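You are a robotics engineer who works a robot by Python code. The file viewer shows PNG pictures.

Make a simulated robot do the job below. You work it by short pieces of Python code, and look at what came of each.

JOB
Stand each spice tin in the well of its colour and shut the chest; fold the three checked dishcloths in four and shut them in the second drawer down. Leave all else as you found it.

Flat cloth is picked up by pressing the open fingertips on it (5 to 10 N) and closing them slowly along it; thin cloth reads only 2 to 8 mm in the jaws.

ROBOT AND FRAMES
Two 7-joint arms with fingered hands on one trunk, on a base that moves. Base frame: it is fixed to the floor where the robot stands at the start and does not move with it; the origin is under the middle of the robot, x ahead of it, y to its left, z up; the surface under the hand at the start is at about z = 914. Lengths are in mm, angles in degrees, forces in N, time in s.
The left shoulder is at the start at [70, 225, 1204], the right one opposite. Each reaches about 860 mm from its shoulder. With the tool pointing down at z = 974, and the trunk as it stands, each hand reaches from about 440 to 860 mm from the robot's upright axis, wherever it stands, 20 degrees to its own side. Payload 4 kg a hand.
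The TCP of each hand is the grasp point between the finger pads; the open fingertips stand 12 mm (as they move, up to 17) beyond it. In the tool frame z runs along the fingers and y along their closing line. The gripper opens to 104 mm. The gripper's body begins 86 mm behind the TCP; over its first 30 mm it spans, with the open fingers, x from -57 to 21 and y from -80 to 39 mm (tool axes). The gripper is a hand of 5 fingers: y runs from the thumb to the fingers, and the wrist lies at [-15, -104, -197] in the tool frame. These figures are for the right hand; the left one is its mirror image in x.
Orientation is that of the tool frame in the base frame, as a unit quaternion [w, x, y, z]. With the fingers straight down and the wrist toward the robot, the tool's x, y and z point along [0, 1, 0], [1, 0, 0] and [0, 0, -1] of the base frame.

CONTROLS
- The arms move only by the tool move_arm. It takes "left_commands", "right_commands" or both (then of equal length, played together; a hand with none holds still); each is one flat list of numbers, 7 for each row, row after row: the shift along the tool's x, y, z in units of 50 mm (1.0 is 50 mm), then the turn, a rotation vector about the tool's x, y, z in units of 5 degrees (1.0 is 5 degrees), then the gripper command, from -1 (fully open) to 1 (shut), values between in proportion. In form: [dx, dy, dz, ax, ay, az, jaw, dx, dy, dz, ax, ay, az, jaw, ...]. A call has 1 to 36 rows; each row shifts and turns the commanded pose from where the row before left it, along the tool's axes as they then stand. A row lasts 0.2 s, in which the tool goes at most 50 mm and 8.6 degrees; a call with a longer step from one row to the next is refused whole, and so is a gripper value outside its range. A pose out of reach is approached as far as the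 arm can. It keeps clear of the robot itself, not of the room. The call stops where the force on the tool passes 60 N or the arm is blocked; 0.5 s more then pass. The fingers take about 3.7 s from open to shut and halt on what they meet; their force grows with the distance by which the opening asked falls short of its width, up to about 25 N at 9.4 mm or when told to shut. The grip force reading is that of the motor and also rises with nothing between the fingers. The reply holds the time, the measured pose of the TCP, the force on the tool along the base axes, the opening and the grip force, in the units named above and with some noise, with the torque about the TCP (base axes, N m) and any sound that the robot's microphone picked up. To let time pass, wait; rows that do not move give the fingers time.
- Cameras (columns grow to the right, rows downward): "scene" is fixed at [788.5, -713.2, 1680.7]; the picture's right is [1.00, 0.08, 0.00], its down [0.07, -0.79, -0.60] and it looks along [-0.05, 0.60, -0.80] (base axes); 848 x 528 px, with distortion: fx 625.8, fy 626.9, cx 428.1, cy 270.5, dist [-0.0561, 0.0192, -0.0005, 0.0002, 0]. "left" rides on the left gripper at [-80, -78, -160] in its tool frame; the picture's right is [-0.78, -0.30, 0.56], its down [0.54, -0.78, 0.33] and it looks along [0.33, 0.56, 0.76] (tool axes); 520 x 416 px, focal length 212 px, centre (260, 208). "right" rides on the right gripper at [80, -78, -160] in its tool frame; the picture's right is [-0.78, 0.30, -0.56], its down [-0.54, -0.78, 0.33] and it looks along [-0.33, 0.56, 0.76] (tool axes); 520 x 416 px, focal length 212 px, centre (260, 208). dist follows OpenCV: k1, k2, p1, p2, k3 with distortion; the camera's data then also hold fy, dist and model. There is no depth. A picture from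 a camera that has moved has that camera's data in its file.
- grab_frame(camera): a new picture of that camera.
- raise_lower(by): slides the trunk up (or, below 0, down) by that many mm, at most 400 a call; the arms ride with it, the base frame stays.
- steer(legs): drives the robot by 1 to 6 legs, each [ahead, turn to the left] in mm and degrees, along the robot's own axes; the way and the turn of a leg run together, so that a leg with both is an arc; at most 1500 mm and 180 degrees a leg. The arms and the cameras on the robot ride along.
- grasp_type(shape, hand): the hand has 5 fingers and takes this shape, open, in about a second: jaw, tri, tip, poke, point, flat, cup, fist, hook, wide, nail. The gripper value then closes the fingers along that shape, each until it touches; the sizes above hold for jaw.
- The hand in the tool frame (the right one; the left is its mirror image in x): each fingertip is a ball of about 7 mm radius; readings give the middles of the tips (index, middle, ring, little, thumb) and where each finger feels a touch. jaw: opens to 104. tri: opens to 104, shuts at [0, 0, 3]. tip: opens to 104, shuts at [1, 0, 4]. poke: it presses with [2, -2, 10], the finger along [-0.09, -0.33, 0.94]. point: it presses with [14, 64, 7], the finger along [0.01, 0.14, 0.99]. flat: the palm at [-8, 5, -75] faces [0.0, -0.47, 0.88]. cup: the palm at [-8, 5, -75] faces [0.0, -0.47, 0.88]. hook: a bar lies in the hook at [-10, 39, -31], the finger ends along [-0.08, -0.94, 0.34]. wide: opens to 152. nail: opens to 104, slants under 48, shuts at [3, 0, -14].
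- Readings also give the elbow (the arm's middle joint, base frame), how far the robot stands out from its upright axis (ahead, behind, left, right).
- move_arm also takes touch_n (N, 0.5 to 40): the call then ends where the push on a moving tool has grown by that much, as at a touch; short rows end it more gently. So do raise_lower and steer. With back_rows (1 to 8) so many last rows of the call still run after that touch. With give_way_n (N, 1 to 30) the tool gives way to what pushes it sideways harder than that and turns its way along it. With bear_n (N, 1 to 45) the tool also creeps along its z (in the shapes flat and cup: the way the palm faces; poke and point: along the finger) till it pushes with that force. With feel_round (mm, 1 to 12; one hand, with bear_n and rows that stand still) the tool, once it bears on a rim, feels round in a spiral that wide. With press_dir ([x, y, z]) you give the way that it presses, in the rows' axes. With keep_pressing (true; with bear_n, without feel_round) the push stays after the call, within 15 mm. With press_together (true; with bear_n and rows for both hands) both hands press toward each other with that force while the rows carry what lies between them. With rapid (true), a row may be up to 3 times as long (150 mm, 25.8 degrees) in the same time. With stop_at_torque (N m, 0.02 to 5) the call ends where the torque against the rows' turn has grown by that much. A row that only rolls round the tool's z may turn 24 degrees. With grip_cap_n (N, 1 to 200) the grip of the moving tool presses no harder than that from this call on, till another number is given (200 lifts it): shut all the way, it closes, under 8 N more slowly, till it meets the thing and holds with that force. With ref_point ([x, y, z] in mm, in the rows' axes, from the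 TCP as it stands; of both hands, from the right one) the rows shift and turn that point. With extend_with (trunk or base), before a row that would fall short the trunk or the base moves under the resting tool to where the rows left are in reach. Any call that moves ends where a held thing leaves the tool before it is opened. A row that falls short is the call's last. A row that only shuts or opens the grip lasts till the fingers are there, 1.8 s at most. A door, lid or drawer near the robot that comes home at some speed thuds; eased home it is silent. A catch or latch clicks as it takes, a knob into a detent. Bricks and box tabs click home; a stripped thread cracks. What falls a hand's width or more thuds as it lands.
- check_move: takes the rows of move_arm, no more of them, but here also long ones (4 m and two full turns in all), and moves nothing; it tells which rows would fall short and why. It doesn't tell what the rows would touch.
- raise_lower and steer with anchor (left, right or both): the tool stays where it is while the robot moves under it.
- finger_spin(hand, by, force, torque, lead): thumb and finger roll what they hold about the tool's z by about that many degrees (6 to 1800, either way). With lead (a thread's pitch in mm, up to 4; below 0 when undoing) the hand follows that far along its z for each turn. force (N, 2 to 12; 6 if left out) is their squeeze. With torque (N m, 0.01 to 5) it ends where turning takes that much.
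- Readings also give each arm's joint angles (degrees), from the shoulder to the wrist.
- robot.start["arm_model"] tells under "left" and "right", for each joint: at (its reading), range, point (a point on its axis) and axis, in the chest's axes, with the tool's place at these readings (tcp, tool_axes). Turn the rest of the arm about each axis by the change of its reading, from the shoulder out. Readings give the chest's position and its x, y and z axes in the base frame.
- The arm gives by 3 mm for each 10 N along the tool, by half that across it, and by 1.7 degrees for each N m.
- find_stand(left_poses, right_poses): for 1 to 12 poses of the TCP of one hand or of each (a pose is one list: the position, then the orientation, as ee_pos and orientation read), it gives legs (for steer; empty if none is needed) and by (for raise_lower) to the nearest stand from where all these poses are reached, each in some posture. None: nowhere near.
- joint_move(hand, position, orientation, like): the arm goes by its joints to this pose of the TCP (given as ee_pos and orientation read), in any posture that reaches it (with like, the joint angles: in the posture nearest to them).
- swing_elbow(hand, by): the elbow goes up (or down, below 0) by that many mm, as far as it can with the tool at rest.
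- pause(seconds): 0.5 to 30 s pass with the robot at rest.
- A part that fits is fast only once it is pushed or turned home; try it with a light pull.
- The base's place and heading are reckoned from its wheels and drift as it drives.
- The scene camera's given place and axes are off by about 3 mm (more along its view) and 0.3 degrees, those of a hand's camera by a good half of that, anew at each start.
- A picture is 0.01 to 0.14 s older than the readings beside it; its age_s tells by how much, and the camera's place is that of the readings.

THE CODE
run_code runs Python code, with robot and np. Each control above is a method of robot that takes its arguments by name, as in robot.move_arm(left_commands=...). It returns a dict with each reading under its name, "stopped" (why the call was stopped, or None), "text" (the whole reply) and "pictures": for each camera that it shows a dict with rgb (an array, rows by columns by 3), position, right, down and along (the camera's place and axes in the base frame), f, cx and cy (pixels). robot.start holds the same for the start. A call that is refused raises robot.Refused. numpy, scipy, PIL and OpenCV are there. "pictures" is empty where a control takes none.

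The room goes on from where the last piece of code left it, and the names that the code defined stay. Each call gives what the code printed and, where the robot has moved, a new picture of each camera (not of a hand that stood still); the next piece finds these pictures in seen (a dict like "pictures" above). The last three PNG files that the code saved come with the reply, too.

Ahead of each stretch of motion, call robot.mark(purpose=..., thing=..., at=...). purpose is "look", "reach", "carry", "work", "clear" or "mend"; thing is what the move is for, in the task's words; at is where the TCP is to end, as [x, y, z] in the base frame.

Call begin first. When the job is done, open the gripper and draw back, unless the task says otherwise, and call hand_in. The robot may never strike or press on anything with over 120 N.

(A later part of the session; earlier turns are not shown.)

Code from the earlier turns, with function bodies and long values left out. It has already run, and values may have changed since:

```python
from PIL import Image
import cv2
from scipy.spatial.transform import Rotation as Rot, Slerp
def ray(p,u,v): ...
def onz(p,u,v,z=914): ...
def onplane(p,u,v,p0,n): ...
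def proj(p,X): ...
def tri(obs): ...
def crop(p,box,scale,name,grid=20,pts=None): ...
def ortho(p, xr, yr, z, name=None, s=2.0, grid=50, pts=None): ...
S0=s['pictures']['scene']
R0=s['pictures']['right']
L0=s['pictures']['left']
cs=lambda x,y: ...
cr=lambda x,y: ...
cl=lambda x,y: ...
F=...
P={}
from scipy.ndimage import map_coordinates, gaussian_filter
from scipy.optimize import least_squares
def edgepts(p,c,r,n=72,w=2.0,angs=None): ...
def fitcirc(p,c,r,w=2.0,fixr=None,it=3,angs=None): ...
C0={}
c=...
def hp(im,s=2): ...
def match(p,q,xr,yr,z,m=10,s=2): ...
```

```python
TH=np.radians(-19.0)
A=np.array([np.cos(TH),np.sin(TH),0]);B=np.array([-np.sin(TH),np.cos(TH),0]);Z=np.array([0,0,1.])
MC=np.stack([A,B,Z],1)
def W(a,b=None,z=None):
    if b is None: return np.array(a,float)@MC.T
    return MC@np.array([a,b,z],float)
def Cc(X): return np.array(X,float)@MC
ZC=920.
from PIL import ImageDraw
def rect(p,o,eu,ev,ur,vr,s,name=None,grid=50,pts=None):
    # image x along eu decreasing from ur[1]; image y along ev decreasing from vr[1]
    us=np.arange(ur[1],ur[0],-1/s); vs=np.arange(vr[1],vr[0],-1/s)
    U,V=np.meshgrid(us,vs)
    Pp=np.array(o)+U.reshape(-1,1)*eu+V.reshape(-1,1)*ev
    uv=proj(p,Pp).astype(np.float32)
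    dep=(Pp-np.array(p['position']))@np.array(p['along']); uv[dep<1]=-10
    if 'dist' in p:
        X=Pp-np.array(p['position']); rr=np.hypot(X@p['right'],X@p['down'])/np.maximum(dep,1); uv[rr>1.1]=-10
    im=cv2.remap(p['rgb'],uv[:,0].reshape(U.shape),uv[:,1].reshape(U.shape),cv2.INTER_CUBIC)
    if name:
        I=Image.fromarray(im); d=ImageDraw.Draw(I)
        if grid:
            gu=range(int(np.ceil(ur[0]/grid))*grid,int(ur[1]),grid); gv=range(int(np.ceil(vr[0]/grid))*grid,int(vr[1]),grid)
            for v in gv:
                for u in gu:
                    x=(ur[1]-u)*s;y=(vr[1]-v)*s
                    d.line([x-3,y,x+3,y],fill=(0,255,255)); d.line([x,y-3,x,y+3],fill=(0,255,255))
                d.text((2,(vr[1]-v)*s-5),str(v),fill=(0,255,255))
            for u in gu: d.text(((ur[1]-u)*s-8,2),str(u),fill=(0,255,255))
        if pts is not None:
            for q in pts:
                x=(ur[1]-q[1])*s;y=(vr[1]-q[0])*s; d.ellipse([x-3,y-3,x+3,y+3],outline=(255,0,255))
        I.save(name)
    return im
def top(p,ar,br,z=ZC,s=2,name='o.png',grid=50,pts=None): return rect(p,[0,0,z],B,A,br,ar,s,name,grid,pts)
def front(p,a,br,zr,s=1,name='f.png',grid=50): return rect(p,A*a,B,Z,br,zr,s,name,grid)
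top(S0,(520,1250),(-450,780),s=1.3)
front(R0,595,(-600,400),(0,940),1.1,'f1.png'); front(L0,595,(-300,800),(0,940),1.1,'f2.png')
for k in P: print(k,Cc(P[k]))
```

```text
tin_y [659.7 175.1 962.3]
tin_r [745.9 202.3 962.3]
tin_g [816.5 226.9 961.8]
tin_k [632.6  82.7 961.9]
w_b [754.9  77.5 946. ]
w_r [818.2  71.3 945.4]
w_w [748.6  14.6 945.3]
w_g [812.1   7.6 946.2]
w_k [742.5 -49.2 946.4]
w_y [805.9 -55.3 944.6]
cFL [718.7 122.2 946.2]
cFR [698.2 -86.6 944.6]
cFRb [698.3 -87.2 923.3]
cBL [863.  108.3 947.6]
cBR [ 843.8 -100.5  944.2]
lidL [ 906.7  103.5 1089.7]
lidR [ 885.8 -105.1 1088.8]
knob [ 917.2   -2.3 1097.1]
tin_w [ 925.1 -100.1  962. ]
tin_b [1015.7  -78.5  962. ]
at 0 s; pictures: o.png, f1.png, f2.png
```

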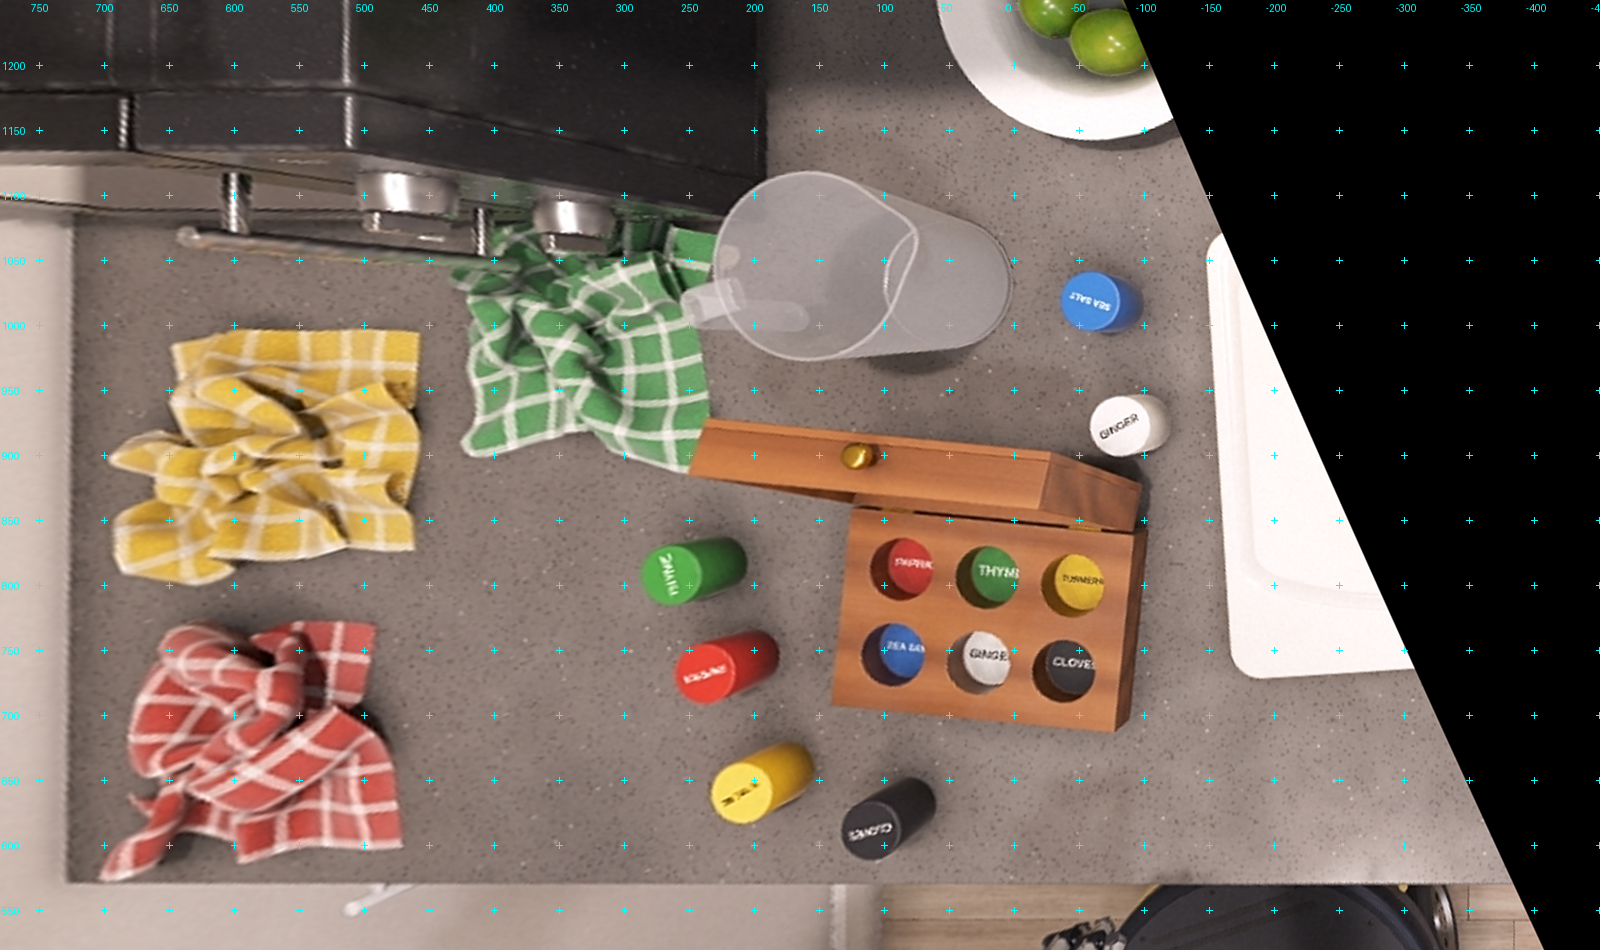

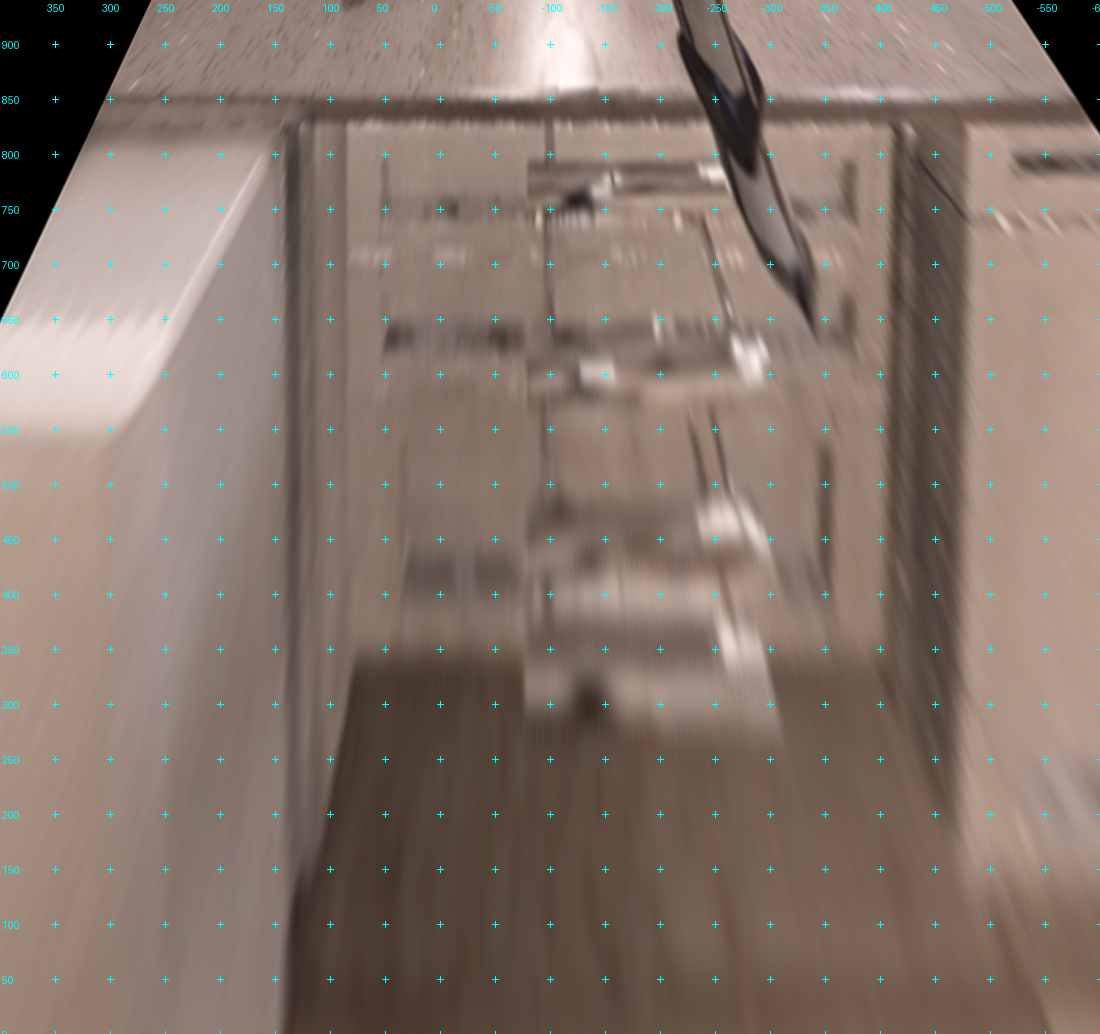

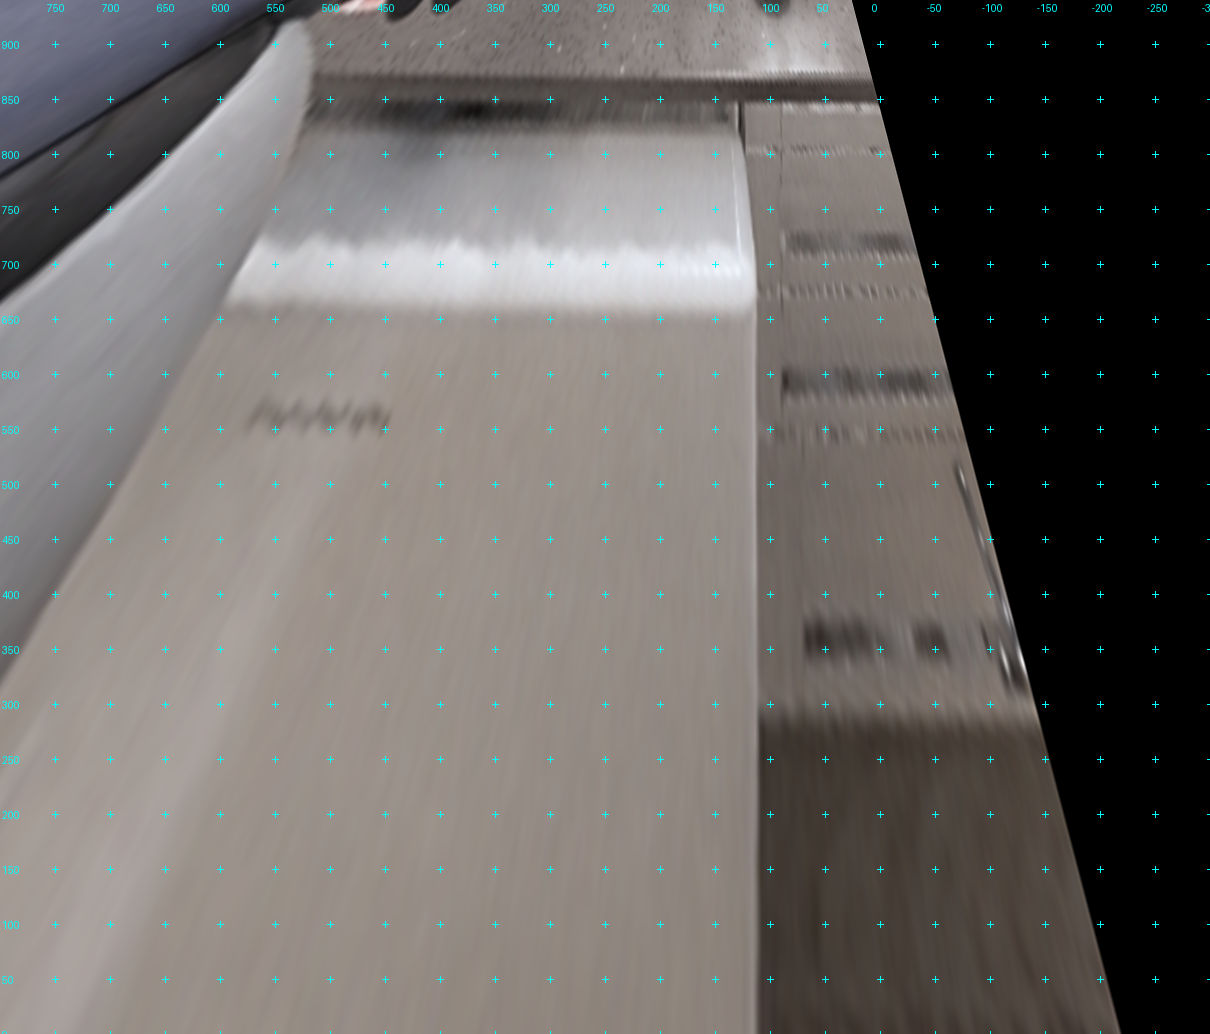

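```python
import time
ST={'last':robot.start}
def upd(r):
    if r is not None and 'left_ee_pos' in r: ST['last']=r
    return r
def pose(h,r=None):
    r=r or ST['last']; q=r[h+'_orientation']
    return np.array(r[h+'_ee_pos'],float), Rot.from_quat([q[1],q[2],q[3],q[0]]).as_matrix()
def quat(R):
    q=Rot.from_matrix(R).as_quat(); return [float(q[3]),float(q[0]),float(q[1]),float(q[2])]
def ori(yaw,roll=0,pitch=0):
    # yaw: heading of tool y in the base frame (deg). roll: about tool y. pitch: about tool x
    a=np.radians(yaw); y=np.array([np.cos(a),np.sin(a),0]); z=np.array([0,0,-1.]); x=np.cross(y,z)
    return np.stack([x,y,z],1)@Rot.from_euler('y',roll,degrees=True).as_matrix()@Rot.from_euler('x',pitch,degrees=True).as_matrix()
def oriC(yaw,roll=0,pitch=0): return ori(yaw-19,roll,pitch)
AM=robot.start['arm_model']
def fk(h,q,links=False):
    m=AM[h]; R=np.eye(3); t=np.zeros(3); pts=[]; axs=[]
    for i in range(7):
        p=np.array(m['point'][i]); ax=np.array(m['axis'][i]); ax=ax/np.linalg.norm(ax)
        pts.append(R@p+t); axs.append(R@ax)
        Ri=Rot.from_rotvec(ax*np.radians(q[i]-m['at'][i])).as_matrix()
        t=R@(p-Ri@p)+t; R=R@Ri
    P_=R@np.array(m['tcp'])+t; R_=R@np.array(m['tool_axes']).T
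    return (P_,R_,np.array(pts),np.array(axs)) if links else (P_,R_)
for h in ('left','right'):
    p,R,pts,axs=fk(h,AM[h]['at'],True); print(h,p,np.linalg.norm(pts[3]-pts[1]),np.linalg.norm(pts[5]-pts[3]),R.T@(pts[5]-p))
print(Cc(tri([(L0,*cl(612,962)),(R0,55,150)])[0]),tri([(L0,*cl(612,962)),(R0,55,150)])[1])
print(Cc(tri([(L0,417,271),(R0,86,250)])[0]),tri([(L0,417,271),(R0,86,250)])[1])
print('lowest handle left end',Cc(tri([(L0,*cl(1030,1048)),(R0,138,271)])[0]),tri([(L0,*cl(1030,1048)),(R0,138,271)])[1])
print('drawer bottom',Cc(tri([(L0,*cl(622,1118)),(R0,97,240)])[0]))
r=robot.check_move(right_commands=[0,2,0,0,0,0,-1]); print(r)
print(robot.find_stand(right_poses=[list(W(1016,-78,955))+quat(oriC(45)),list(W(633,83,955))+quat(oriC(40))]))
```

```text
left [ 531.2  100.2 -130.4] 330.61586471311387 310.64721147951735 [  15.  -104.5 -197.2]
right [ 492.7 -311.6 -124.1] 330.6368702973097 310.6942870411363 [ -15.1 -104.4 -197.2]
[549.3 133.6 854. ] [6.1, 6.1]
[541.9 129.   83.4] [4.5, 4.5]
lowest handle left end [578.4 -80.  430.2] [0.8, 0.8]
drawer bottom [588.7 107.4 266.8]
{'stopped': None, 'text': 'every row is in reach\nright fingertips at the last pose, as now bent (base frame): [[651.0, -306.0, 1076.0], [652.0, -323.0, 1075.0], [652.0, -340.0, 1079.0], [650.0, -355.0, 1098.0], [534.0, -312.0, 1077.0]]', 'every row is in reach': '', 'right fingertips at the last pose, as now bent (base frame)': [[651.0, -306.0, 1076.0], [652.0, -323.0, 1075.0], [652.0, -340.0, 1079.0], [650.0, -355.0, 1098.0], [534.0, -312.0, 1077.0]], 'pictures': {}}
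{'stopped': None, 'text': 'legs: [[0.0, -33.7], [270.4, 0.0], [0.0, 48.7]]\nby: 0.0', 'legs': [[0.0, -33.7], [270.4, 0.0], [0.0, 48.7]], 'by': 0.0, 'pictures': {}}
at 0 s; pictures: scene
```

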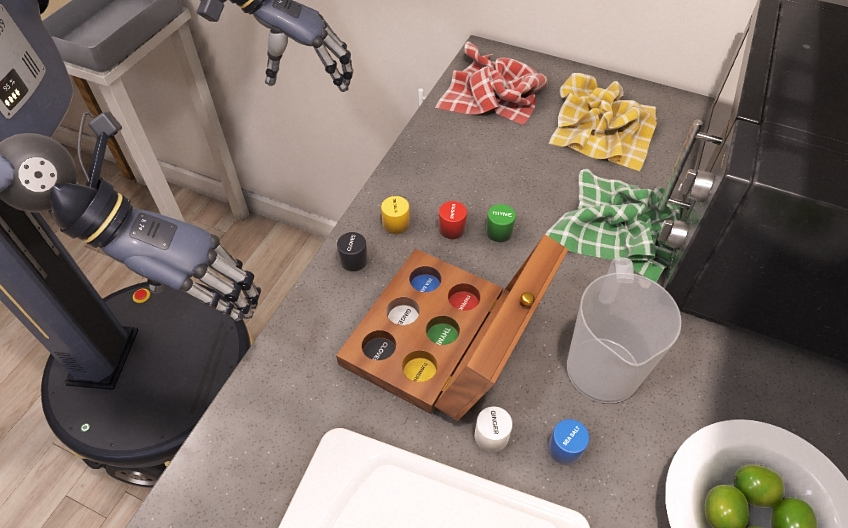

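```python
def fkfast(h,q):
    m=AMn[h]; R=np.eye(3); t=np.zeros(3); pts=np.zeros((7,3)); axs=np.zeros((7,3))
    for i in range(7):
        p=m['p'][i]; pts[i]=R@p+t; axs[i]=R@m['a'][i]
        an=np.radians(q[i]-m['at'][i]); K=m['K'][i]
        Ri=np.eye(3)+np.sin(an)*K+(1-np.cos(an))*m['K2'][i]
        t=R@(p-Ri@p)+t; R=R@Ri
    return R@m['tcp']+t,R@m['R'],pts,axs
AMn={}
for h in AM:
    m=AM[h]; a=np.array(m['axis']); a/=np.linalg.norm(a,axis=1)[:,None]
    K=[np.array([[0,-v[2],v[1]],[v[2],0,-v[0]],[-v[1],v[0],0]]) for v in a]
    U,_,Vt=np.linalg.svd(np.array(m['tool_axes']).T)
    AMn[h]=dict(p=np.array(m['point']),a=a,K=K,K2=[k@k for k in K],at=np.array(m['at']),tcp=np.array(m['tcp']),R=U@Vt,rng=np.array(m['range']))
def chest(r=None):
    r=r or ST['last']; return np.array(r['chest position'],float),np.array(r['chest axes'],float).T
def mkchest(x,y,hd,z=1203.5): return np.array([x,y,z],float),Rot.from_euler('z',hd,degrees=True).as_matrix()
def ik(h,p,R,q0,ch=None,it=60,mid=0.0):
    c,Rc=ch or chest(); p=Rc.T@(np.array(p)-c); R=Rc.T@R
    q=np.array(q0,float); rng=AMn[h]['rng']
    for _ in range(it):
        P_,R_,pts,axs=fkfast(h,q)
        e=np.r_[p-P_,300*Rot.from_matrix(R@R_.T).as_rotvec()]
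        if np.linalg.norm(e)<.2 and mid==0: break
        J=np.r_[np.cross(axs,P_-pts).T,300*axs.T]
        w=np.ones(7)
        for _2 in range(3):
            Jw=J*w; Ji=Jw.T@np.linalg.inv(Jw@Jw.T+100*np.eye(6)); dq=np.degrees(Ji@e)*w
            bad=((q+dq<rng[:,0]+1)&(dq<0))|((q+dq>rng[:,1]-1)&(dq>0))
            if not bad.any(): break
            w[bad]=0
        if mid:
            g=-(q-rng.mean(1))/(rng[:,1]-rng[:,0])*2; g=g**3*mid; dq+=(np.eye(7)-Ji@J)@g
        m=np.abs(dq).max()
        if m>15: dq*=15/m
        q=np.clip(q+dq,rng[:,0]+1,rng[:,1]-1)
    P_,R_,pts,axs=fkfast(h,q)
    err=np.linalg.norm(np.r_[p-P_,300*Rot.from_matrix(R@R_.T).as_rotvec()])
    return q,err,pts@Rc.T+c
for xs,zs in ((200,1204),(220,1204),(220,1284),(235,1284)):
    ch=mkchest(xs,0,0,zs); print('stand',xs,zs)
    q=AM['right']['at']
    for k,R in (('tin_k',ori(20)),('w_k',ori(20)),('tin_b',ori(20)),('w_b',ori(20)),('tin_w',ori(26,20)),('w_w',ori(20,20)),('tin_y',ori(30)),('w_y',ori(20)),('tin_g',ori(30))):
        q,err,pts=ik('right',[*P[k][:2],960],R,q,ch)
        print('  ',k,round(err,1),q.round(),pts[3].round())
print(ori(26,20)[:,2])
```

```text
stand 200 1204
   tin_k 0.0 [-53. 143.  37. 137.  41. -46. 100.] [ 495. -416. 1353.]
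   w_k 0.0 [-35. 131.   7. 122.  54. -16.  69.] [ 413. -471. 1373.]
   tin_b 151.8 [-39. 131.   8.  97.  83.  -6.  35.] [ 424. -471. 1363.]
   w_b 0.0 [-56. 140.  37. 115.  59. -32.  73.] [ 495. -428. 1335.]
   tin_w 140.0 [-53. 135.  16.  95.  69.  -4.  58.] [ 472. -454. 1331.]
   w_w 0.0 [-54. 121.  31. 111. 107. -18.  20.] [ 426. -501. 1296.]
   tin_y 120.9 [-54. 121.  44. 135.  55. -34.  64.] [ 427. -500. 1300.]
   w_y 0.0 [-50. 121.  28. 108.  82. -26.  30.] [ 416. -504. 1305.]
   tin_g 210.7 [-50. 121.  41. 124.  60. -25.  55.] [ 417. -502. 1309.]
stand 220 1204
   tin_k 0.0 [-58. 138.  43. 141.  41. -52.  97.] [ 512. -437. 1328.]
   w_k 0.0 [-35. 119.  13. 126.  60. -27.  55.] [ 400. -511. 1328.]
   tin_b 156.7 [-35. 119.  12. 101.  87. -15.  21.] [ 400. -511. 1328.]
   w_b 0.0 [-56. 137.  38. 119.  56. -35.  75.] [ 507. -440. 1330.]
   tin_w 125.5 [-50. 132.  10.  98.  81.   3.  44.] [ 476. -466. 1333.]
   w_w 0.1 [-41. 143.   3. 115.  67.  11.  73.] [ 478. -421. 1392.]
   tin_y 95.4 [-42. 138.  34. 135.  52. -28.  82.] [ 471. -437. 1382.]
   w_y 0.0 [-38. 139.   3. 112.  67.  -5.  59.] [ 459. -440. 1390.]
   tin_g 178.0 [-38. 139.  28. 120.  72. -17.  59.] [ 461. -433. 1396.]
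stand 220 1284
   tin_k 86.7 [-47. 131.  23. 139.  39. -34.  89.] [ 466. -468. 1422.]
   w_k 0.0 [-54. 122.  17. 122.  29. -23.  81.] [ 444. -503. 1374.]
   tin_b 138.1 [-54. 122.  22.  92.  89. -11.  18.] [ 445. -502. 1376.]
   w_b 79.9 [-53. 128.  25. 124.  37. -26.  83.] [ 467. -480. 1397.]
   tin_w 73.9 [-57. 128.  12.  81.  10.  29. 111.] [ 474. -481. 1382.]
   w_w 0.0 [-61. 129.  21. 110.  14.  -1. 113.] [ 485. -477. 1371.]
   tin_y 99.8 [-61. 135.  38. 131.  35. -32.  86.] [ 507. -451. 1387.]
   w_y 0.0 [-56. 128.  17. 108.  42. -13.  72.] [ 473. -482. 1383.]
   tin_g 195.8 [-56. 128.  39. 121.  44. -24.  71.] [ 475. -478. 1389.]
stand 235 1284
   tin_k 117.0 [-47. 145.  18. 123.  59. -13.  79.] [ 520. -408. 1457.]
   w_k 0.0 [-53. 117.  17. 124.  30. -26.  77.] [ 442. -515. 1363.]
   tin_b 139.5 [-53. 117.  21.  96.  60.  -9.  43.] [ 443. -515. 1364.]
   w_b 0.0 [-63. 145.  28. 118.  27. -31. 105.] [ 560. -404. 1394.]
   tin_w 52.6 [-59. 136.   4.  78.  29.  34.  99.] [ 519. -452. 1392.]
   w_w 0.0 [-60. 126.  21. 113.  34.  -3.  91.] [ 487. -488. 1366.]
   tin_y 107.9 [-60. 131.  37. 135.  34. -33.  85.] [ 508. -467. 1381.]
   w_y 0.0 [-55. 125.  18. 111.  41. -16.  71.] [ 474. -493. 1378.]
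   tin_g 199.8 [-55. 125.  36. 119.  57. -16.  56.] [ 476. -490. 1383.]
[-0.1  0.3 -0.9]
at 0 s; pictures: none, as the robot has not moved
```

```python
def ik(h,p,R,q0,ch=None,it=100,mid=0.0):
    c,Rc=ch or chest(); p=Rc.T@(np.array(p)-c); R=Rc.T@R
    q=np.array(q0,float); rng=AMn[h]['rng']
    for _ in range(it):
        P_,R_,pts,axs=fkfast(h,q)
        e=np.r_[p-P_,300*Rot.from_matrix(R@R_.T).as_rotvec()]
        ne=np.linalg.norm(e)
        if ne<.2 and mid==0: break
        if ne>25: e*=25/ne
        J=np.r_[np.cross(axs,P_-pts).T,300*axs.T]
        w=np.ones(7)
        for _2 in range(3):
            Jw=J*w; Ji=Jw.T@np.linalg.inv(Jw@Jw.T+200*np.eye(6)); dq=np.degrees(Ji@e)*w
            bad=((q<rng[:,0]+2.5)&(dq<0))|((q>rng[:,1]-2.5)&(dq>0))
            if not bad.any(): break
            w[bad]=0
        if mid:
            g=-(q-rng.mean(1))/(rng[:,1]-rng[:,0])*2; g=g**3*mid; dq+=(np.eye(7)-Ji@J)@g
        q=np.clip(q+dq,rng[:,0]+2,rng[:,1]-2)
    P_,R_,pts,axs=fkfast(h,q)
    err=np.linalg.norm(np.r_[p-P_,300*Rot.from_matrix(R@R_.T).as_rotvec()])
    return q,err,pts@Rc.T+c
for xs,zs in ((200,1204),(220,1204),(220,1264)):
    ch=mkchest(xs,0,0,zs); print('stand',xs,zs)
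    q=AM['right']['at']
    for k,R in (('tin_k',ori(20)),('w_k',ori(20)),('tin_b',ori(20)),('w_b',ori(20)),('tin_w',ori(26,20)),('w_w',ori(20,20)),('tin_y',ori(30)),('w_y',ori(20)),('tin_g',ori(30))):
        q,err,pts=ik('right',[*P[k][:2],960],R,q,ch)
        print('  ',k,round(err,1),q.round(),pts[3].round())
```

```text
stand 200 1204
   tin_k 0.0 [-53. 142.  38. 137.  42. -46. 100.] [ 495. -418. 1351.]
   w_k 0.1 [-35. 132.   7. 122.  53. -16.  69.] [ 413. -470. 1373.]
   tin_b 38.9 [-64. 145.  18.  60.  -5.  27. 131.] [ 524. -409. 1307.]
   w_b 68.3 [-47. 145.  15. 110. -36.   0. 170.] [ 482. -410. 1378.]
   tin_w 12.6 [-64. 145.   3.  58.  31.  51. 110.] [ 522. -413. 1305.]
   w_w 0.0 [-44. 140.   8. 111.  38.   8. 102.] [ 460. -435. 1374.]
   tin_y 22.2 [-64. 145.  52. 124.  54. -41.  78.] [ 526. -401. 1316.]
   w_y 0.0 [-50. 121.  28. 108.  82. -26.  30.] [ 416. -504. 1305.]
   tin_g 84.6 [-64. 145.  50. 101.  76. -26.  48.] [ 526. -402. 1315.]
stand 220 1204
   tin_k 0.1 [-53. 142.  38. 141.  40. -49. 102.] [ 513. -421. 1350.]
   w_k 0.1 [-32. 129.   5. 126.  50. -18.  70.] [ 417. -481. 1369.]
   tin_b 23.0 [-64. 145.  16.  60.  -2.  28. 130.] [ 544. -410. 1307.]
   w_b 69.3 [-44. 145.  12. 114. -36.  -2. 170.] [ 494. -411. 1386.]
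   tin_w 0.5 [-64. 145.   1.  59.  33.  52. 108.] [ 540. -416. 1306.]
   w_w 0.0 [-41. 138.   7. 115.  39.   6.  98.] [ 467. -445. 1375.]
   tin_y 18.8 [-64. 145.  52. 127.  51. -44.  81.] [ 546. -401. 1316.]
   w_y 0.0 [-47. 118.  26. 112.  78. -27.  33.] [ 420. -512. 1303.]
   tin_g 74.1 [-64. 145.  50. 103.  74. -27.  51.] [ 546. -402. 1315.]
stand 220 1264
   tin_k 1.3 [-64. 145.  34. 138.  25. -51. 111.] [ 546. -405. 1371.]
   w_k 0.0 [-46. 128.   8. 123.  23. -20.  93.] [ 452. -482. 1393.]
   tin_b 52.1 [-64. 145.  12.  68.  12.  18. 117.] [ 543. -411. 1366.]
   w_b 0.0 [-61. 145.  29. 116.  35. -29.  97.] [ 539. -406. 1384.]
   tin_w 29.7 [-64. 145.  -1.  68.  40.  43.  98.] [ 540. -417. 1364.]
   w_w 0.1 [-56. 130.  17. 112.  49.   0.  80.] [ 481. -473. 1371.]
   tin_y 49.3 [-64. 145.  42. 127.  38. -36.  91.] [ 546. -403. 1373.]
   w_y 0.0 [-51. 130.  13. 110.  44. -11.  73.] [ 471. -473. 1386.]
   tin_g 102.5 [-64. 145.  43. 105.  61. -21.  63.] [ 546. -403. 1373.]
at 0 s; pictures: none, as the robot has not moved
```

```python
def margin(h,q):
    rng=AMn[h]['rng']; return float(np.min(np.minimum(q-rng[:,0],rng[:,1]-q)))
def postures(h,p,R,ch=None,n=30,seed=0):
    rs=np.random.RandomState(seed); rng=AMn[h]['rng']; out=[]
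    for i in range(n):
        q0=rng[:,0]+(rng[:,1]-rng[:,0])*(0.15+0.7*rs.rand(7))
        q,err,pts=ik(h,p,R,q0,ch,it=120)
        if err<1: out.append((q,pts[3]))
    out.sort(key=lambda t:t[1][2]); return out
ch=mkchest(220,0,0)
t0=time.time()
for k,R in (('tin_k',ori(20)),('tin_b',ori(20)),('tin_w',ori(26,20)),('w_r',ori(20)),('tin_g',ori(30))):
    print(k)
    o=postures('right',[*P[k][:2],960],R,ch,n=40)
    for q,e in o[::max(1,len(o)//8)]: print('   ',q.round(),e.round(),round(margin('right',q)))
print(time.time()-t0)
```

```text
tin_k
    [  18.   15.  -19.  141.   20. -113.   16.] [ 404. -305.  904.] 2
    [  24.   29.  -29.  141.   30. -106.   32.] [ 426. -377.  944.] 3
    [ 34.  41. -40. 141.  37. -98.  45.] [ 447. -430.  998.] 3
    [  41.   46.  -49.  141. -141.   93. -129.] [ 458. -452. 1032.] 3
    [  49.   50.  -57.  141. -139.   89. -124.] [ 466. -466. 1062.] 3
    [ 73.  55. -83. 141.  44. -78.  68.] [ 486. -485. 1146.] 3
    [-64. 133.  50. 141.  43. -57.  91.] [ 509. -455. 1296.] 2
    [ -54.  141.   39.  141. -140.   50.  -79.] [ 512. -425. 1345.] 3
    [-52. 143.  36. 141.  39. -48. 104.] [ 513. -416. 1356.] 3
tin_b
    [ 60.  21.   8.  49.  28. -82. -38.] [ 564. -348. 1067.] 33
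    [ 61.  16.  19.  49.  17. -84. -43.] [ 574. -325. 1068.] 31
    [ 60.  29. -11.  49.  44. -77. -31.] [ 551. -383. 1076.] 38
    [ 62.  35. -25.  49.  56. -72. -27.] [ 542. -406. 1090.] 43
    [ 71.   4.  54.  49. 162.  84. 120.] [ 603. -262. 1105.] 2
    [ 75.   1.  66.  49. -29. -81. -65.] [ 610. -250. 1126.] 24
    [ 85.  -1.  90.  49. -51. -74. -74.] [ 619. -239. 1175.] 22
    [ 104.   40. -139.   49.  149.  -37.  -37.] [ 548. -426. 1254.] 8
    [ 106.   38. -145.   49.  156.  -36.  -40.] [ 551. -419. 1261.] 2
    [106.  10. 145.  49.  76.  50. 100.] [ 605. -293. 1277.] 2
    [106.  10. 145.  49.  76.  50. 100.] [ 605. -293. 1277.] 2
tin_w
    [ 50.  30.  10.  59.  52. -98. -32.] [ 520. -391. 1034.] 17
    [ 49.  32.   5.  59.  57. -96. -31.] [ 514. -402. 1037.] 19
    [ 49.  39.  -7.  59.  69. -90. -27.] [ 499. -430. 1050.] 25
    [ 50.  41. -11.  59.  72. -88. -27.] [ 496. -437. 1055.] 27
    [ 66.  56. -58.  59. -73.  68. 154.] [ 475. -489. 1131.] 18
    [ 68.  57. -62.  59. 109. -67. -27.] [ 474. -491. 1138.] 48
    [  84.    2.   92.   59.  -47. -100.  -78.] [ 617. -254. 1167.] 15
    [ 108.   52. -140.   59.  -16.   49.  132.] [ 497. -477. 1254.] 7
    [110.  16. 145.  59.  78.  70.  93.] [ 592. -325. 1294.] 2
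    [ -64.  141.    8.   59. -157.  -50.  -68.] [ 530. -431. 1299.] 2
w_r
    [  33.   -1.    5.  106.   12. -104.  -18.] [ 486. -222.  937.] 11
    [  33.   -4.    8.  106.    8. -105.  -22.] [ 487. -203.  939.] 10
    [  38.  -21.   23.  106.   -9. -105.  -41.] [ 495. -116.  969.] 2
    [  38.  -21.   23.  106.  -10. -105.  -41.] [ 496. -114.  970.] 2
    [ 42.  37. -32. 106.  45. -84.  18.] [ 483. -417. 1017.] 31
    [  49.   44.  -43.  106. -130.   77. -156.] [ 486. -445. 1054.] 16
    [  71.   53.  -74.  106. -121.   62. -145.] [ 494. -477. 1140.] 27
    [  95.   53. -105.  106.   65.  -49.   44.] [ 503. -478. 1218.] 38
    [-53. 145.  29. 106.  69. -21.  65.] [ 522. -406. 1354.] 2
tin_g
    [ 41. -14.  -4.  88.   4. -95. -19.] [ 513. -144.  974.] 9
    [ 41. -19.   2.  88.  -1. -95. -24.] [ 508. -118.  979.] 4
    [ 41. -21.   4.  88.  -4. -95. -26.] [ 506. -108.  983.] 2
    [ 45.   5. -25.  88.  25. -90.   1.] [ 538. -244.  985.] 25
    [ 53.  16. -41.  88.  39. -82.  13.] [ 555. -304. 1023.] 33
    [  61.   23.  -55.   88. -132.   75. -158.] [ 567. -339. 1065.] 14
    [ 68.  26. -66.  88.  53. -69.  26.] [ 574. -356. 1097.] 46
    [  89.   29.  -97.   88. -112.   51. -142.] [ 587. -369. 1197.] 30
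    [ 103.   26. -117.   88.   77.  -38.   44.] [ 589. -352. 1263.] 30
3.9928362369537354
at 0 s; pictures: none, as the robot has not moved
```

```python
tgt=np.array([625.5,-128.5,1040]);Rt=ori(20)
o=postures('right',tgt,Rt,n=60)
for q,e in o[::2]: print(q.round(),e.round(),round(margin('right',q)))
q0=np.array(AM['right']['at'])
qt,err,pts=ik('right',tgt,Rt,[85,35,-90,105,60,-70,60]); print(qt,err,pts[3])
for t in np.linspace(0,1,11):
    p,R,pts,_=fkfast('right',q0+(qt-q0)*t); print(p+[0,0,1203.5],R[:,2].round(2),pts[3]+[0,0,1203.5])
```

```text
[  49.   -5.   -3.   94.    8. -107.  -10.] [ 330. -194. 1002.] 8
[  49.   -1.   -7.   94.   13. -106.   -5.] [ 332. -217. 1003.] 9
[  50.    3.  -11.   94.   17. -105.   -1.] [ 334. -237. 1005.] 10
[  49.  -17.    9.   94.   -8. -107.  -23.] [ 323. -129. 1013.] 6
[  50.  -21.   13.   94.  -12. -106.  -27.] [ 321. -113. 1020.] 2
[  50.  -21.   13.   94.  -12. -106.  -27.] [ 320. -111. 1020.] 2
[  50.  -21.   13.   94.  -12. -106.  -27.] [ 320. -111. 1020.] 2
[  56.   20.  -31.   94. -142.   96. -164.] [ 341. -327. 1044.] 8
[ 56.  20. -31.  94.  38. -96.  16.] [ 341. -328. 1044.] 19
[  62.   27.  -42.   94. -133.   89. -157.] [ 342. -364. 1077.] 15
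[  67.   31.  -50.   94. -128.   85. -153.] [ 342. -383. 1101.] 19
[ 72.  34. -58.  94.  56. -80.  31.] [ 342. -397. 1126.] 35
[  91.   39.  -85.   94. -111.   65. -141.] [ 338. -419. 1209.] 31
[ 98.  39. -95.  94.  73. -60.  41.] [ 336. -419. 1237.] 50
[ 129.   25. -142.   94.  -81.   28. -136.] [ 318. -351. 1381.] 5
[ 130.   23. -145.   94.  102.  -26.   43.] [ 317. -343. 1389.] 2
[ 130.   23. -145.   94.  102.  -26.   43.] [ 317. -343. 1389.] 2
[ 91.   39.4 -85.6  94.   68.9 -64.9  38.8] 0.06021107891305787 [ 337.7 -418.9 1209.9]
[ 492.7 -311.6 1079.4] [-0.  0. -1.] [ 147.3 -488.1 1388.1]
[ 495.  -375.  1088.5] [ 0.1  0.1 -1. ] [ 106.8 -516.8 1354.5]
[ 493.  -417.  1079.2] [ 0.1  0.1 -1. ] [  81.5 -537.8 1309.8]
[ 495.8 -433.6 1056.9] [ 0.1  0.2 -1. ] [  74.4 -550.7 1259.9]
[ 507.5 -424.4 1029.9] [ 0.1  0.3 -0.9] [  86.  -555.  1211.5]
[ 527.6 -392.4 1006.7] [ 0.1  0.4 -0.9] [ 114.5 -550.9 1171.1]
[ 552.1 -343.3  993.1] [ 0.   0.4 -0.9] [ 156.2 -538.4 1144. ]
[ 576.3 -284.5  991. ] [-0.   0.4 -0.9] [ 205.6 -518.2 1133.9]
[ 596.4 -224.4  999.5] [-0.1  0.3 -0.9] [ 256.4 -490.9 1142.3]
[ 612.1 -170.4 1016.3] [-0.1  0.2 -1. ] [ 302.2 -457.4 1168.6]
[ 625.3 -128.4 1040.1] [ 0. -0. -1.] [ 337.5 -418.8 1210. ]
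at 0 s; pictures: none, as the robot has not moved
```

```python
def show(r,hs=('left','right'),full=False):
    upd(r)
    print('t',r.get('time_s'),'stopped:',r.get('stopped'))
    for h in hs:
        p,R=pose(h,r)
        print(f" {h}: xyz{p} C{Cc(p)} w={r[h+'_grip_width']} gf={r[h+'_grip_force']} F={r[h+'_contact_force']} T={r[h+'_wrist_torque']} q={np.round(r[h+'_joint angles'])} elbC={Cc(r[h+'_elbow']).round()}")
    known=('left_','right_','time_s','trunk','robot x','stands out','chest')
    for ln in r['text'].split('\n'):
        if full or not ln.startswith(known) or 'touch' in ln or 'mean' in ln: print('  |',ln)
    return r
robot.mark(purpose='reach',thing='black spice tin (cloves)',at=[625.5,-128.5,957])
r=show(robot.grasp_type(shape='tri',hand='right'),['right'],True)
r=show(robot.joint_move(hand='right',position=[625.5,-128.5,1055],orientation=quat(ori(20)),like=[88,39,-83,95,66,-68,39]),['right'],True)
```

```text
t 0.9 stopped: None
 right: xyz[ 493.  -311.8 1079.2] C[ 567.7 -134.3 1079.2] w=102.2 gf=0.0 F=[0.0, 0.0, 0.0] T=[-0.01, 0.0, 0.01] q=[-17. 126.  14. 123.  84. -41.  58.] elbC=[ 299. -413. 1388.]
  | time_s: 0.9
  | left_ee_pos: [531.5, 100.0, 1072.9]
  | left_orientation: [0.0, 0.707, 0.707, 0.0]
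  | left_contact_force: [0.0, 0.0, -0.1]
  | left_wrist_torque: [-0.01, -0.01, -0.02]
  | left_grip_width: 103.8
  | left_grip_force: 0.0
  | left_shape: jaw
  | left_fingertips: [[-6.4, 58.9, 3.6], [10.3, 59.4, 3.5], [28.1, 60.4, -0.7], [43.2, 56.4, -19.1], [-0.1, -58.7, 2.5]]
  | left_joint angles: [82.7, 35.3, -68.9, 114.7, 55.1, -97.5, 70.3]
  | left_elbow: [349.0, 400.0, 1175.0]
  | right_ee_pos: [493.0, -311.8, 1079.2]
  | right_orientation: [0.0, 0.707, 0.707, 0.0]
  | right_contact_force: [0.0, 0.0, 0.0]
  | right_wrist_torque: [-0.01, 0.0, 0.01]
  | right_grip_width: 102.2
  | right_grip_force: 0.0
  | right_shape: tri
  | right_fingertips: [[8.0, 58.3, 3.5], [-9.0, 59.1, 3.9], [-24.9, -7.4, -49.6], [-36.1, -10.1, -55.9], [0.6, -58.7, 1.5]]
  | right_joint angles: [-17.2, 126.3, 14.3, 122.7, 83.8, -41.4, 57.7]
  | right_elbow: [148.0, -488.0, 1388.0]
  | trunk travel left (down, up): [-699.0, 241.0]
  | robot x, y, heading: [-2.9, -2.6, 0.1]
  | stands out: [610.0, 270.0, 470.0, 570.0]
  | chest position: [0.2, -0.1, 1203.5]
  | chest axes: [[1.0, 0.0, -0.0001], [0.0, 1.0, 0.0001], [0.0001, -0.0001, 1.0]]
t 4.9 stopped: None
 right: xyz[ 625.5 -128.7 1054.6] C[ 633.3   82.  1054.6] w=102.2 gf=0.0 F=[-1.5, 0.3, -1.7] T=[0.0, -0.21, -0.32] q=[ 89.  39. -80.  94.  68. -70.  37.] elbC=[ 457. -283. 1199.]
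  | time_s: 4.9
  | left_ee_pos: [531.8, 100.0, 1073.1]
  | left_orientation: [0.0, 0.707, 0.707, 0.0]
  | left_contact_force: [-1.5, -0.8, -0.4]
  | left_wrist_torque: [0.04, -0.27, 0.0]
  | left_grip_width: 103.8
  | left_grip_force: 0.0
  | left_shape: jaw
  | left_fingertips: [[-6.4, 58.9, 3.6], [10.3, 59.4, 3.5], [28.1, 60.4, -0.7], [43.2, 56.4, -19.1], [-0.1, -58.7, 2.5]]
  | left_joint angles: [83.1, 35.2, -68.7, 114.5, 55.4, -97.7, 70.1]
  | left_elbow: [349.0, 400.0, 1174.0]
  | right_ee_pos: [625.5, -128.7, 1054.6]
  | right_orientation: [0.001, 0.573, 0.82, -0.002]
  | right_contact_force: [-1.5, 0.3, -1.7]
  | right_wrist_torque: [0.0, -0.21, -0.32]
  | right_grip_width: 102.2
  | right_grip_force: 0.0
  | right_shape: tri
  | right_fingertips: [[8.0, 58.3, 3.5], [-9.0, 59.1, 3.9], [-24.9, -7.2, -54.4], [-37.3, -8.7, -61.1], [-0.1, -60.2, 2.5]]
  | right_joint angles: [89.1, 38.7, -79.6, 93.5, 68.4, -69.5, 36.7]
  | right_elbow: [340.0, -416.0, 1199.0]
  | trunk travel left (down, up): [-699.0, 241.0]
  | robot x, y, heading: [-2.9, -2.6, 0.1]
  | stands out: [700.0, 270.0, 470.0, 490.0]
  | chest position: [0.2, -0.1, 1200.2]
  | chest axes: [[1.0, 0.0, -0.0001], [0.0, 1.0, 0.0001], [0.0001, -0.0001, 1.0]]
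at 5 s; pictures: scene, right
```

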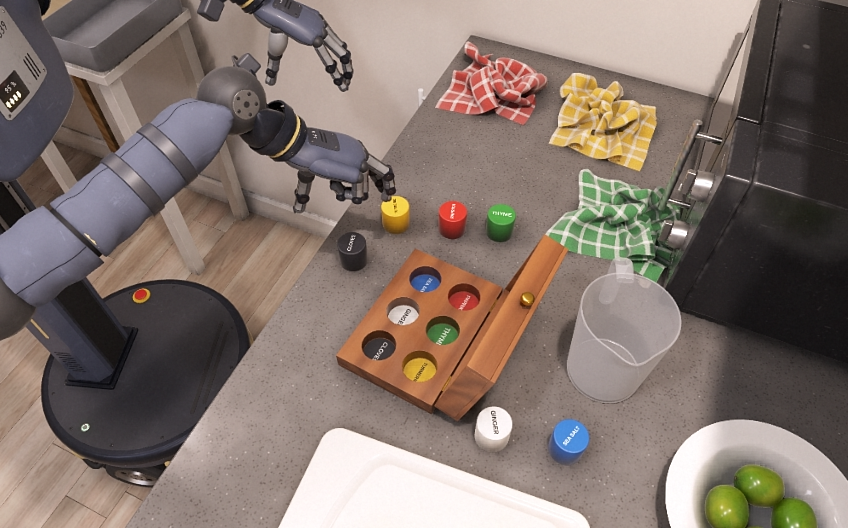

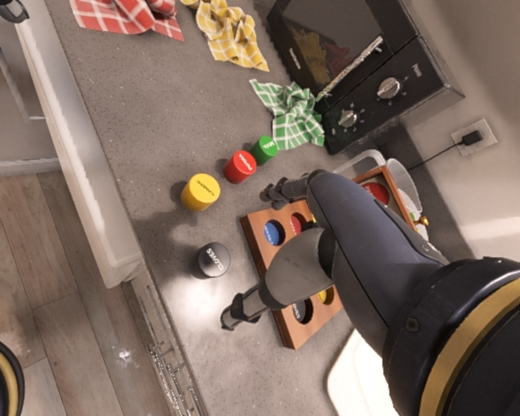

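```python
R1=seen['right']
def meas(p,c,r,w=2.5,fixr=None,angs=None):
    c,r,res,e=fitcirc(p,c,r,w=w,fixr=fixr,it=2,angs=angs)
    c,r,res,e=fitcirc(p,c,r,w=1.5,fixr=fixr,it=2,angs=angs)
    return c,r,res,e
pts=[]
for k in ('tin_k','tin_y','tin_r','tin_g','w_b'):
    z=962 if k[0]=='t' else 945.5
    c,r,res,e=meas(R1,[*P[k][:2],z],21.7 if k[0]=='t' else 23); pts+=list(e)
    obs=[(R1,*proj(R1,c)[0]),(R0,*proj(R0,C0[k,'R'][0])[0])]
    print(k,c,round(r,1),round(res,2),tri(obs),tri(obs+[(L0,*proj(L0,C0[k,'L'][0])[0])]))
crop(R1,(160,120,340,350),4.5,'c1.png',pts=pts)
```

```text
tin_k [ 628.2 -125.8  962. ] 20.8 0.34 (array([ 630.9, -127. ,  955.9]), [0.3, 0.3]) (array([ 629.3, -127.6,  958.1]), [1.2, 0.4, 1.1])
tin_y [683.7 -47.9 962. ] 21.6 0.17 (array([686.4, -47.6, 958.3]), [0.3, 0.3]) (array([685.3, -48.1, 959. ]), [0.6, 0.6, 0.9])
tin_r [773.8 -50.2 962. ] 21.9 0.45 (array([778.5, -49.8, 957.5]), [0.3, 0.3]) (array([776.3, -50.6, 958.9]), [0.8, 0.7, 1.0])
tin_g [847.9 -49.3 962. ] 21.4 0.4 (array([854.5, -48.8, 957.3]), [0.4, 0.4]) (array([850.3, -50.1, 959.5]), [1.2, 1.0, 1.4])
w_b [ 742.1 -170.8  945.5] 22.6 0.21 (array([ 745.2, -172.2,  942.4]), [0.5, 0.5]) (array([ 743.3, -172.3,  943.6]), [0.9, 0.9, 1.2])
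at 5 s; pictures: c1.png
```

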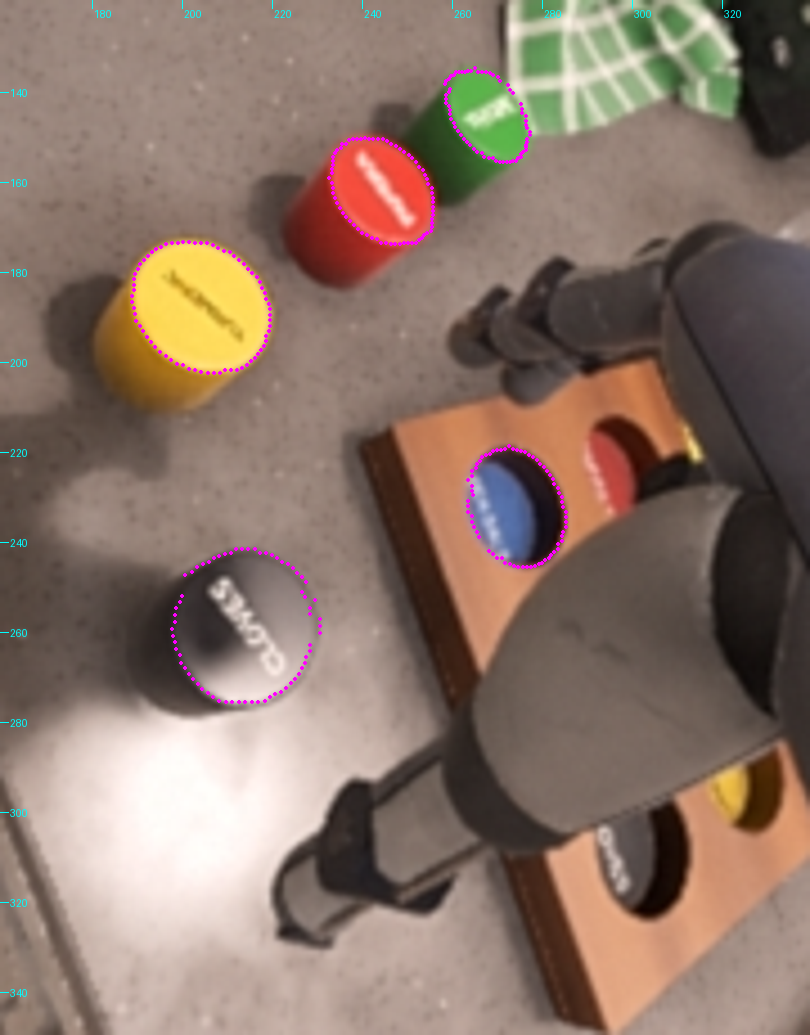

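```python
JAW={'left':-1.0,'right':-1.0}
def jw(w,full=104.): return float(np.clip(1-2*w/full,-1,1))
def dense(p0,R0_,j0,wps,blend=25):
    # wps: (p,R,jaw) ; None keeps
    Ps=[np.array(p0,float)];Rs=[R0_];Js=[j0]
    for w_ in wps:
        p,R,j=(list(w_)+[None,None])[:3]
        Ps.append(Ps[-1] if p is None else np.array(p,float));Rs.append(Rs[-1] if R is None else R);Js.append(Js[-1] if j is None else j)
    Ps=np.array(Ps);rot=Rot.from_matrix(Rs)
    ang=[np.degrees((rot[i].inv()*rot[i+1]).magnitude()) for i in range(len(Ps)-1)]
    L=np.maximum(np.maximum(np.linalg.norm(np.diff(Ps,axis=0),axis=1),np.array(ang)*5.5),1e-3)
    s=np.r_[0,np.cumsum(L)]
    def f(u):
        u=np.clip(u,0,s[-1]); p=np.array([np.interp(u,s,Ps[:,k]) for k in range(3)])
        for i in range(1,len(s)-1):
            b=min(blend,L[i-1]/2,L[i]/2)
            if b>1e-2 and abs(u-s[i])<b:
                t=(u-s[i]+b)/(2*b); a_=Ps[i]-(Ps[i]-Ps[i-1])*b/L[i-1]; c_=Ps[i]+(Ps[i+1]-Ps[i])*b/L[i]
                p=(1-t)**2*a_+2*t*(1-t)*Ps[i]+t*t*c_
        i=min(max(np.searchsorted(s,u-1e-9),1),len(s)-1)
        return p,Slerp(s,rot)([u]).as_matrix()[0],Js[i]
    return f,s[-1]
def prof(n,ramp=2.5):
    k=np.arange(n)+.5; v=np.minimum(1,np.minimum((k+.3)/ramp,(n-k+.1)/ramp)); return np.cumsum(v)/v.sum(),v.max()/v.sum()
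def torows(p0,R0_,samples):
    rows=[];p,R=np.array(p0,float),R0_
    for q,Rq,j in samples:
        d=R.T@(q-p)/50; a=np.degrees(Rot.from_matrix(R.T@Rq).as_rotvec())/5
        rows+=[*map(float,d),*map(float,a),float(j)]; p,R=q,Rq
    return rows
def build(left=None,right=None,v=35,n=None,blend=25,hold=0,ramp=2.5,pre=0):
    fs={}
    for h,wps in (('left',left),('right',right)):
        if wps is None: continue
        p,R=pose(h); fs[h]=(p,R)+dense(p,R,JAW[h],wps,blend)
    Lm=max(x[3] for x in fs.values())
    m=max(n or 1,1)
    while prof(m,ramp)[1]*Lm>v: m+=1
    t,_=prof(m,ramp); out={};sam={}
    for h,(p,R,f,L) in fs.items():
        sm=[f(L*u) for u in t]; sm=[(p,R,sm[0][2])]*pre+sm+[sm[-1]]*hold; sam[h]=sm; out[h]=torows(p,R,sm)
    return out,sam
def run(rows,quiet=False,**kw):
    n=len(next(iter(rows.values())))//7; r=None
    k=int(np.ceil(n/36)); per=int(np.ceil(n/k))
    for i in range(0,n,per):
        r=upd(robot.move_arm(**{h+'_commands':c[i*7:(i+per)*7] for h,c in rows.items()},**kw))
        if r['stopped']: break
    for h,c in rows.items(): JAW[h]=c[-1]
    if not quiet or r['stopped']: show(r,list(rows))
    return r
def check(rows):
    n=len(next(iter(rows.values())))//7
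    r=robot.check_move(**{h+'_commands':c[:36*7] for h,c in rows.items()})
    ok='every row is in reach' in r['text']
    if not ok: print('CHECK',r['text'])
    return ok
def go(left=None,right=None,v=35,n=None,blend=25,hold=0,ramp=2.5,pre=0,force=False,quiet=False,**kw):
    rows,sam=build(left,right,v,n,blend,hold,ramp,pre)
    if not check(rows) and not force: raise RuntimeError('out of reach')
    return run(rows,quiet,**kw)
def grip(h,w,n=1,quiet=False,**kw):
    hs=[h] if isinstance(h,str) else h
    j=1.0 if w is None else jw(w)
    return run({x:[0,0,0,0,0,0,j]*n for x in hs},quiet,**kw)
r=go(right=[([628.5,-127,975],ori(20),jw(62)),([628.5,-127,957],None,None)],v=16)
print(r['right_fingertips'])
R2=r['pictures']['right'] if 'right' in r['pictures'] else None
print(r['pictures'].keys())
c,rr,res,e=meas(R2,[628.5,-127,959],21.5,w=4); print(c,rr,res)
crop(R2,(170,160,330,330),5,'c1.png',pts=e)
```

```text
t 7.0 stopped: None
 right: xyz[ 629.1 -126.3  957.1] C[635.9  85.4 957.1] w=62.2 gf=0.1 F=[-0.7, 0.4, -1.5] T=[0.02, -0.06, -0.1] q=[ 80.  38. -84.  93.  59. -60.  40.] elbC=[ 453. -282. 1157.]
  | right joints allow a turn about the tool's z of: [140.0, -110.0]
[[8.7, 38.1, 3.4], [-8.7, 37.6, 3.2], [-24.9, -7.2, -54.4], [-37.3, -7.7, -60.9], [0.1, -38.7, 2.9]]
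dict_keys([])
Traceback (most recent call last):
  File "code15", line 71, in <module>
    c,rr,res,e=meas(R2,[628.5,-127,959],21.5,w=4); print(c,rr,res)
               ~~~~^^^^^^^^^^^^^^^^^^^^^^^^^^^^^^
  File "code14", line 4, in meas
    c,r,res,e=fitcirc(p,c,r,w=w,fixr=fixr,it=2,angs=angs)
              ~~~~~~~^^^^^^^^^^^^^^^^^^^^^^^^^^^^^^^^^^^^
  File "code5", line 22, in fitcirc
    e,st=edgepts(p,c,r,w=w,angs=angs)
         ~~~~~~~^^^^^^^^^^^^^^^^^^^^^
  File "code5", line 5, in edgepts
    img=p['rgb'].astype(float)
        ~^^^^^^^
TypeError: 'NoneType' object is not subscriptable
at 7 s; pictures: scene, right
```

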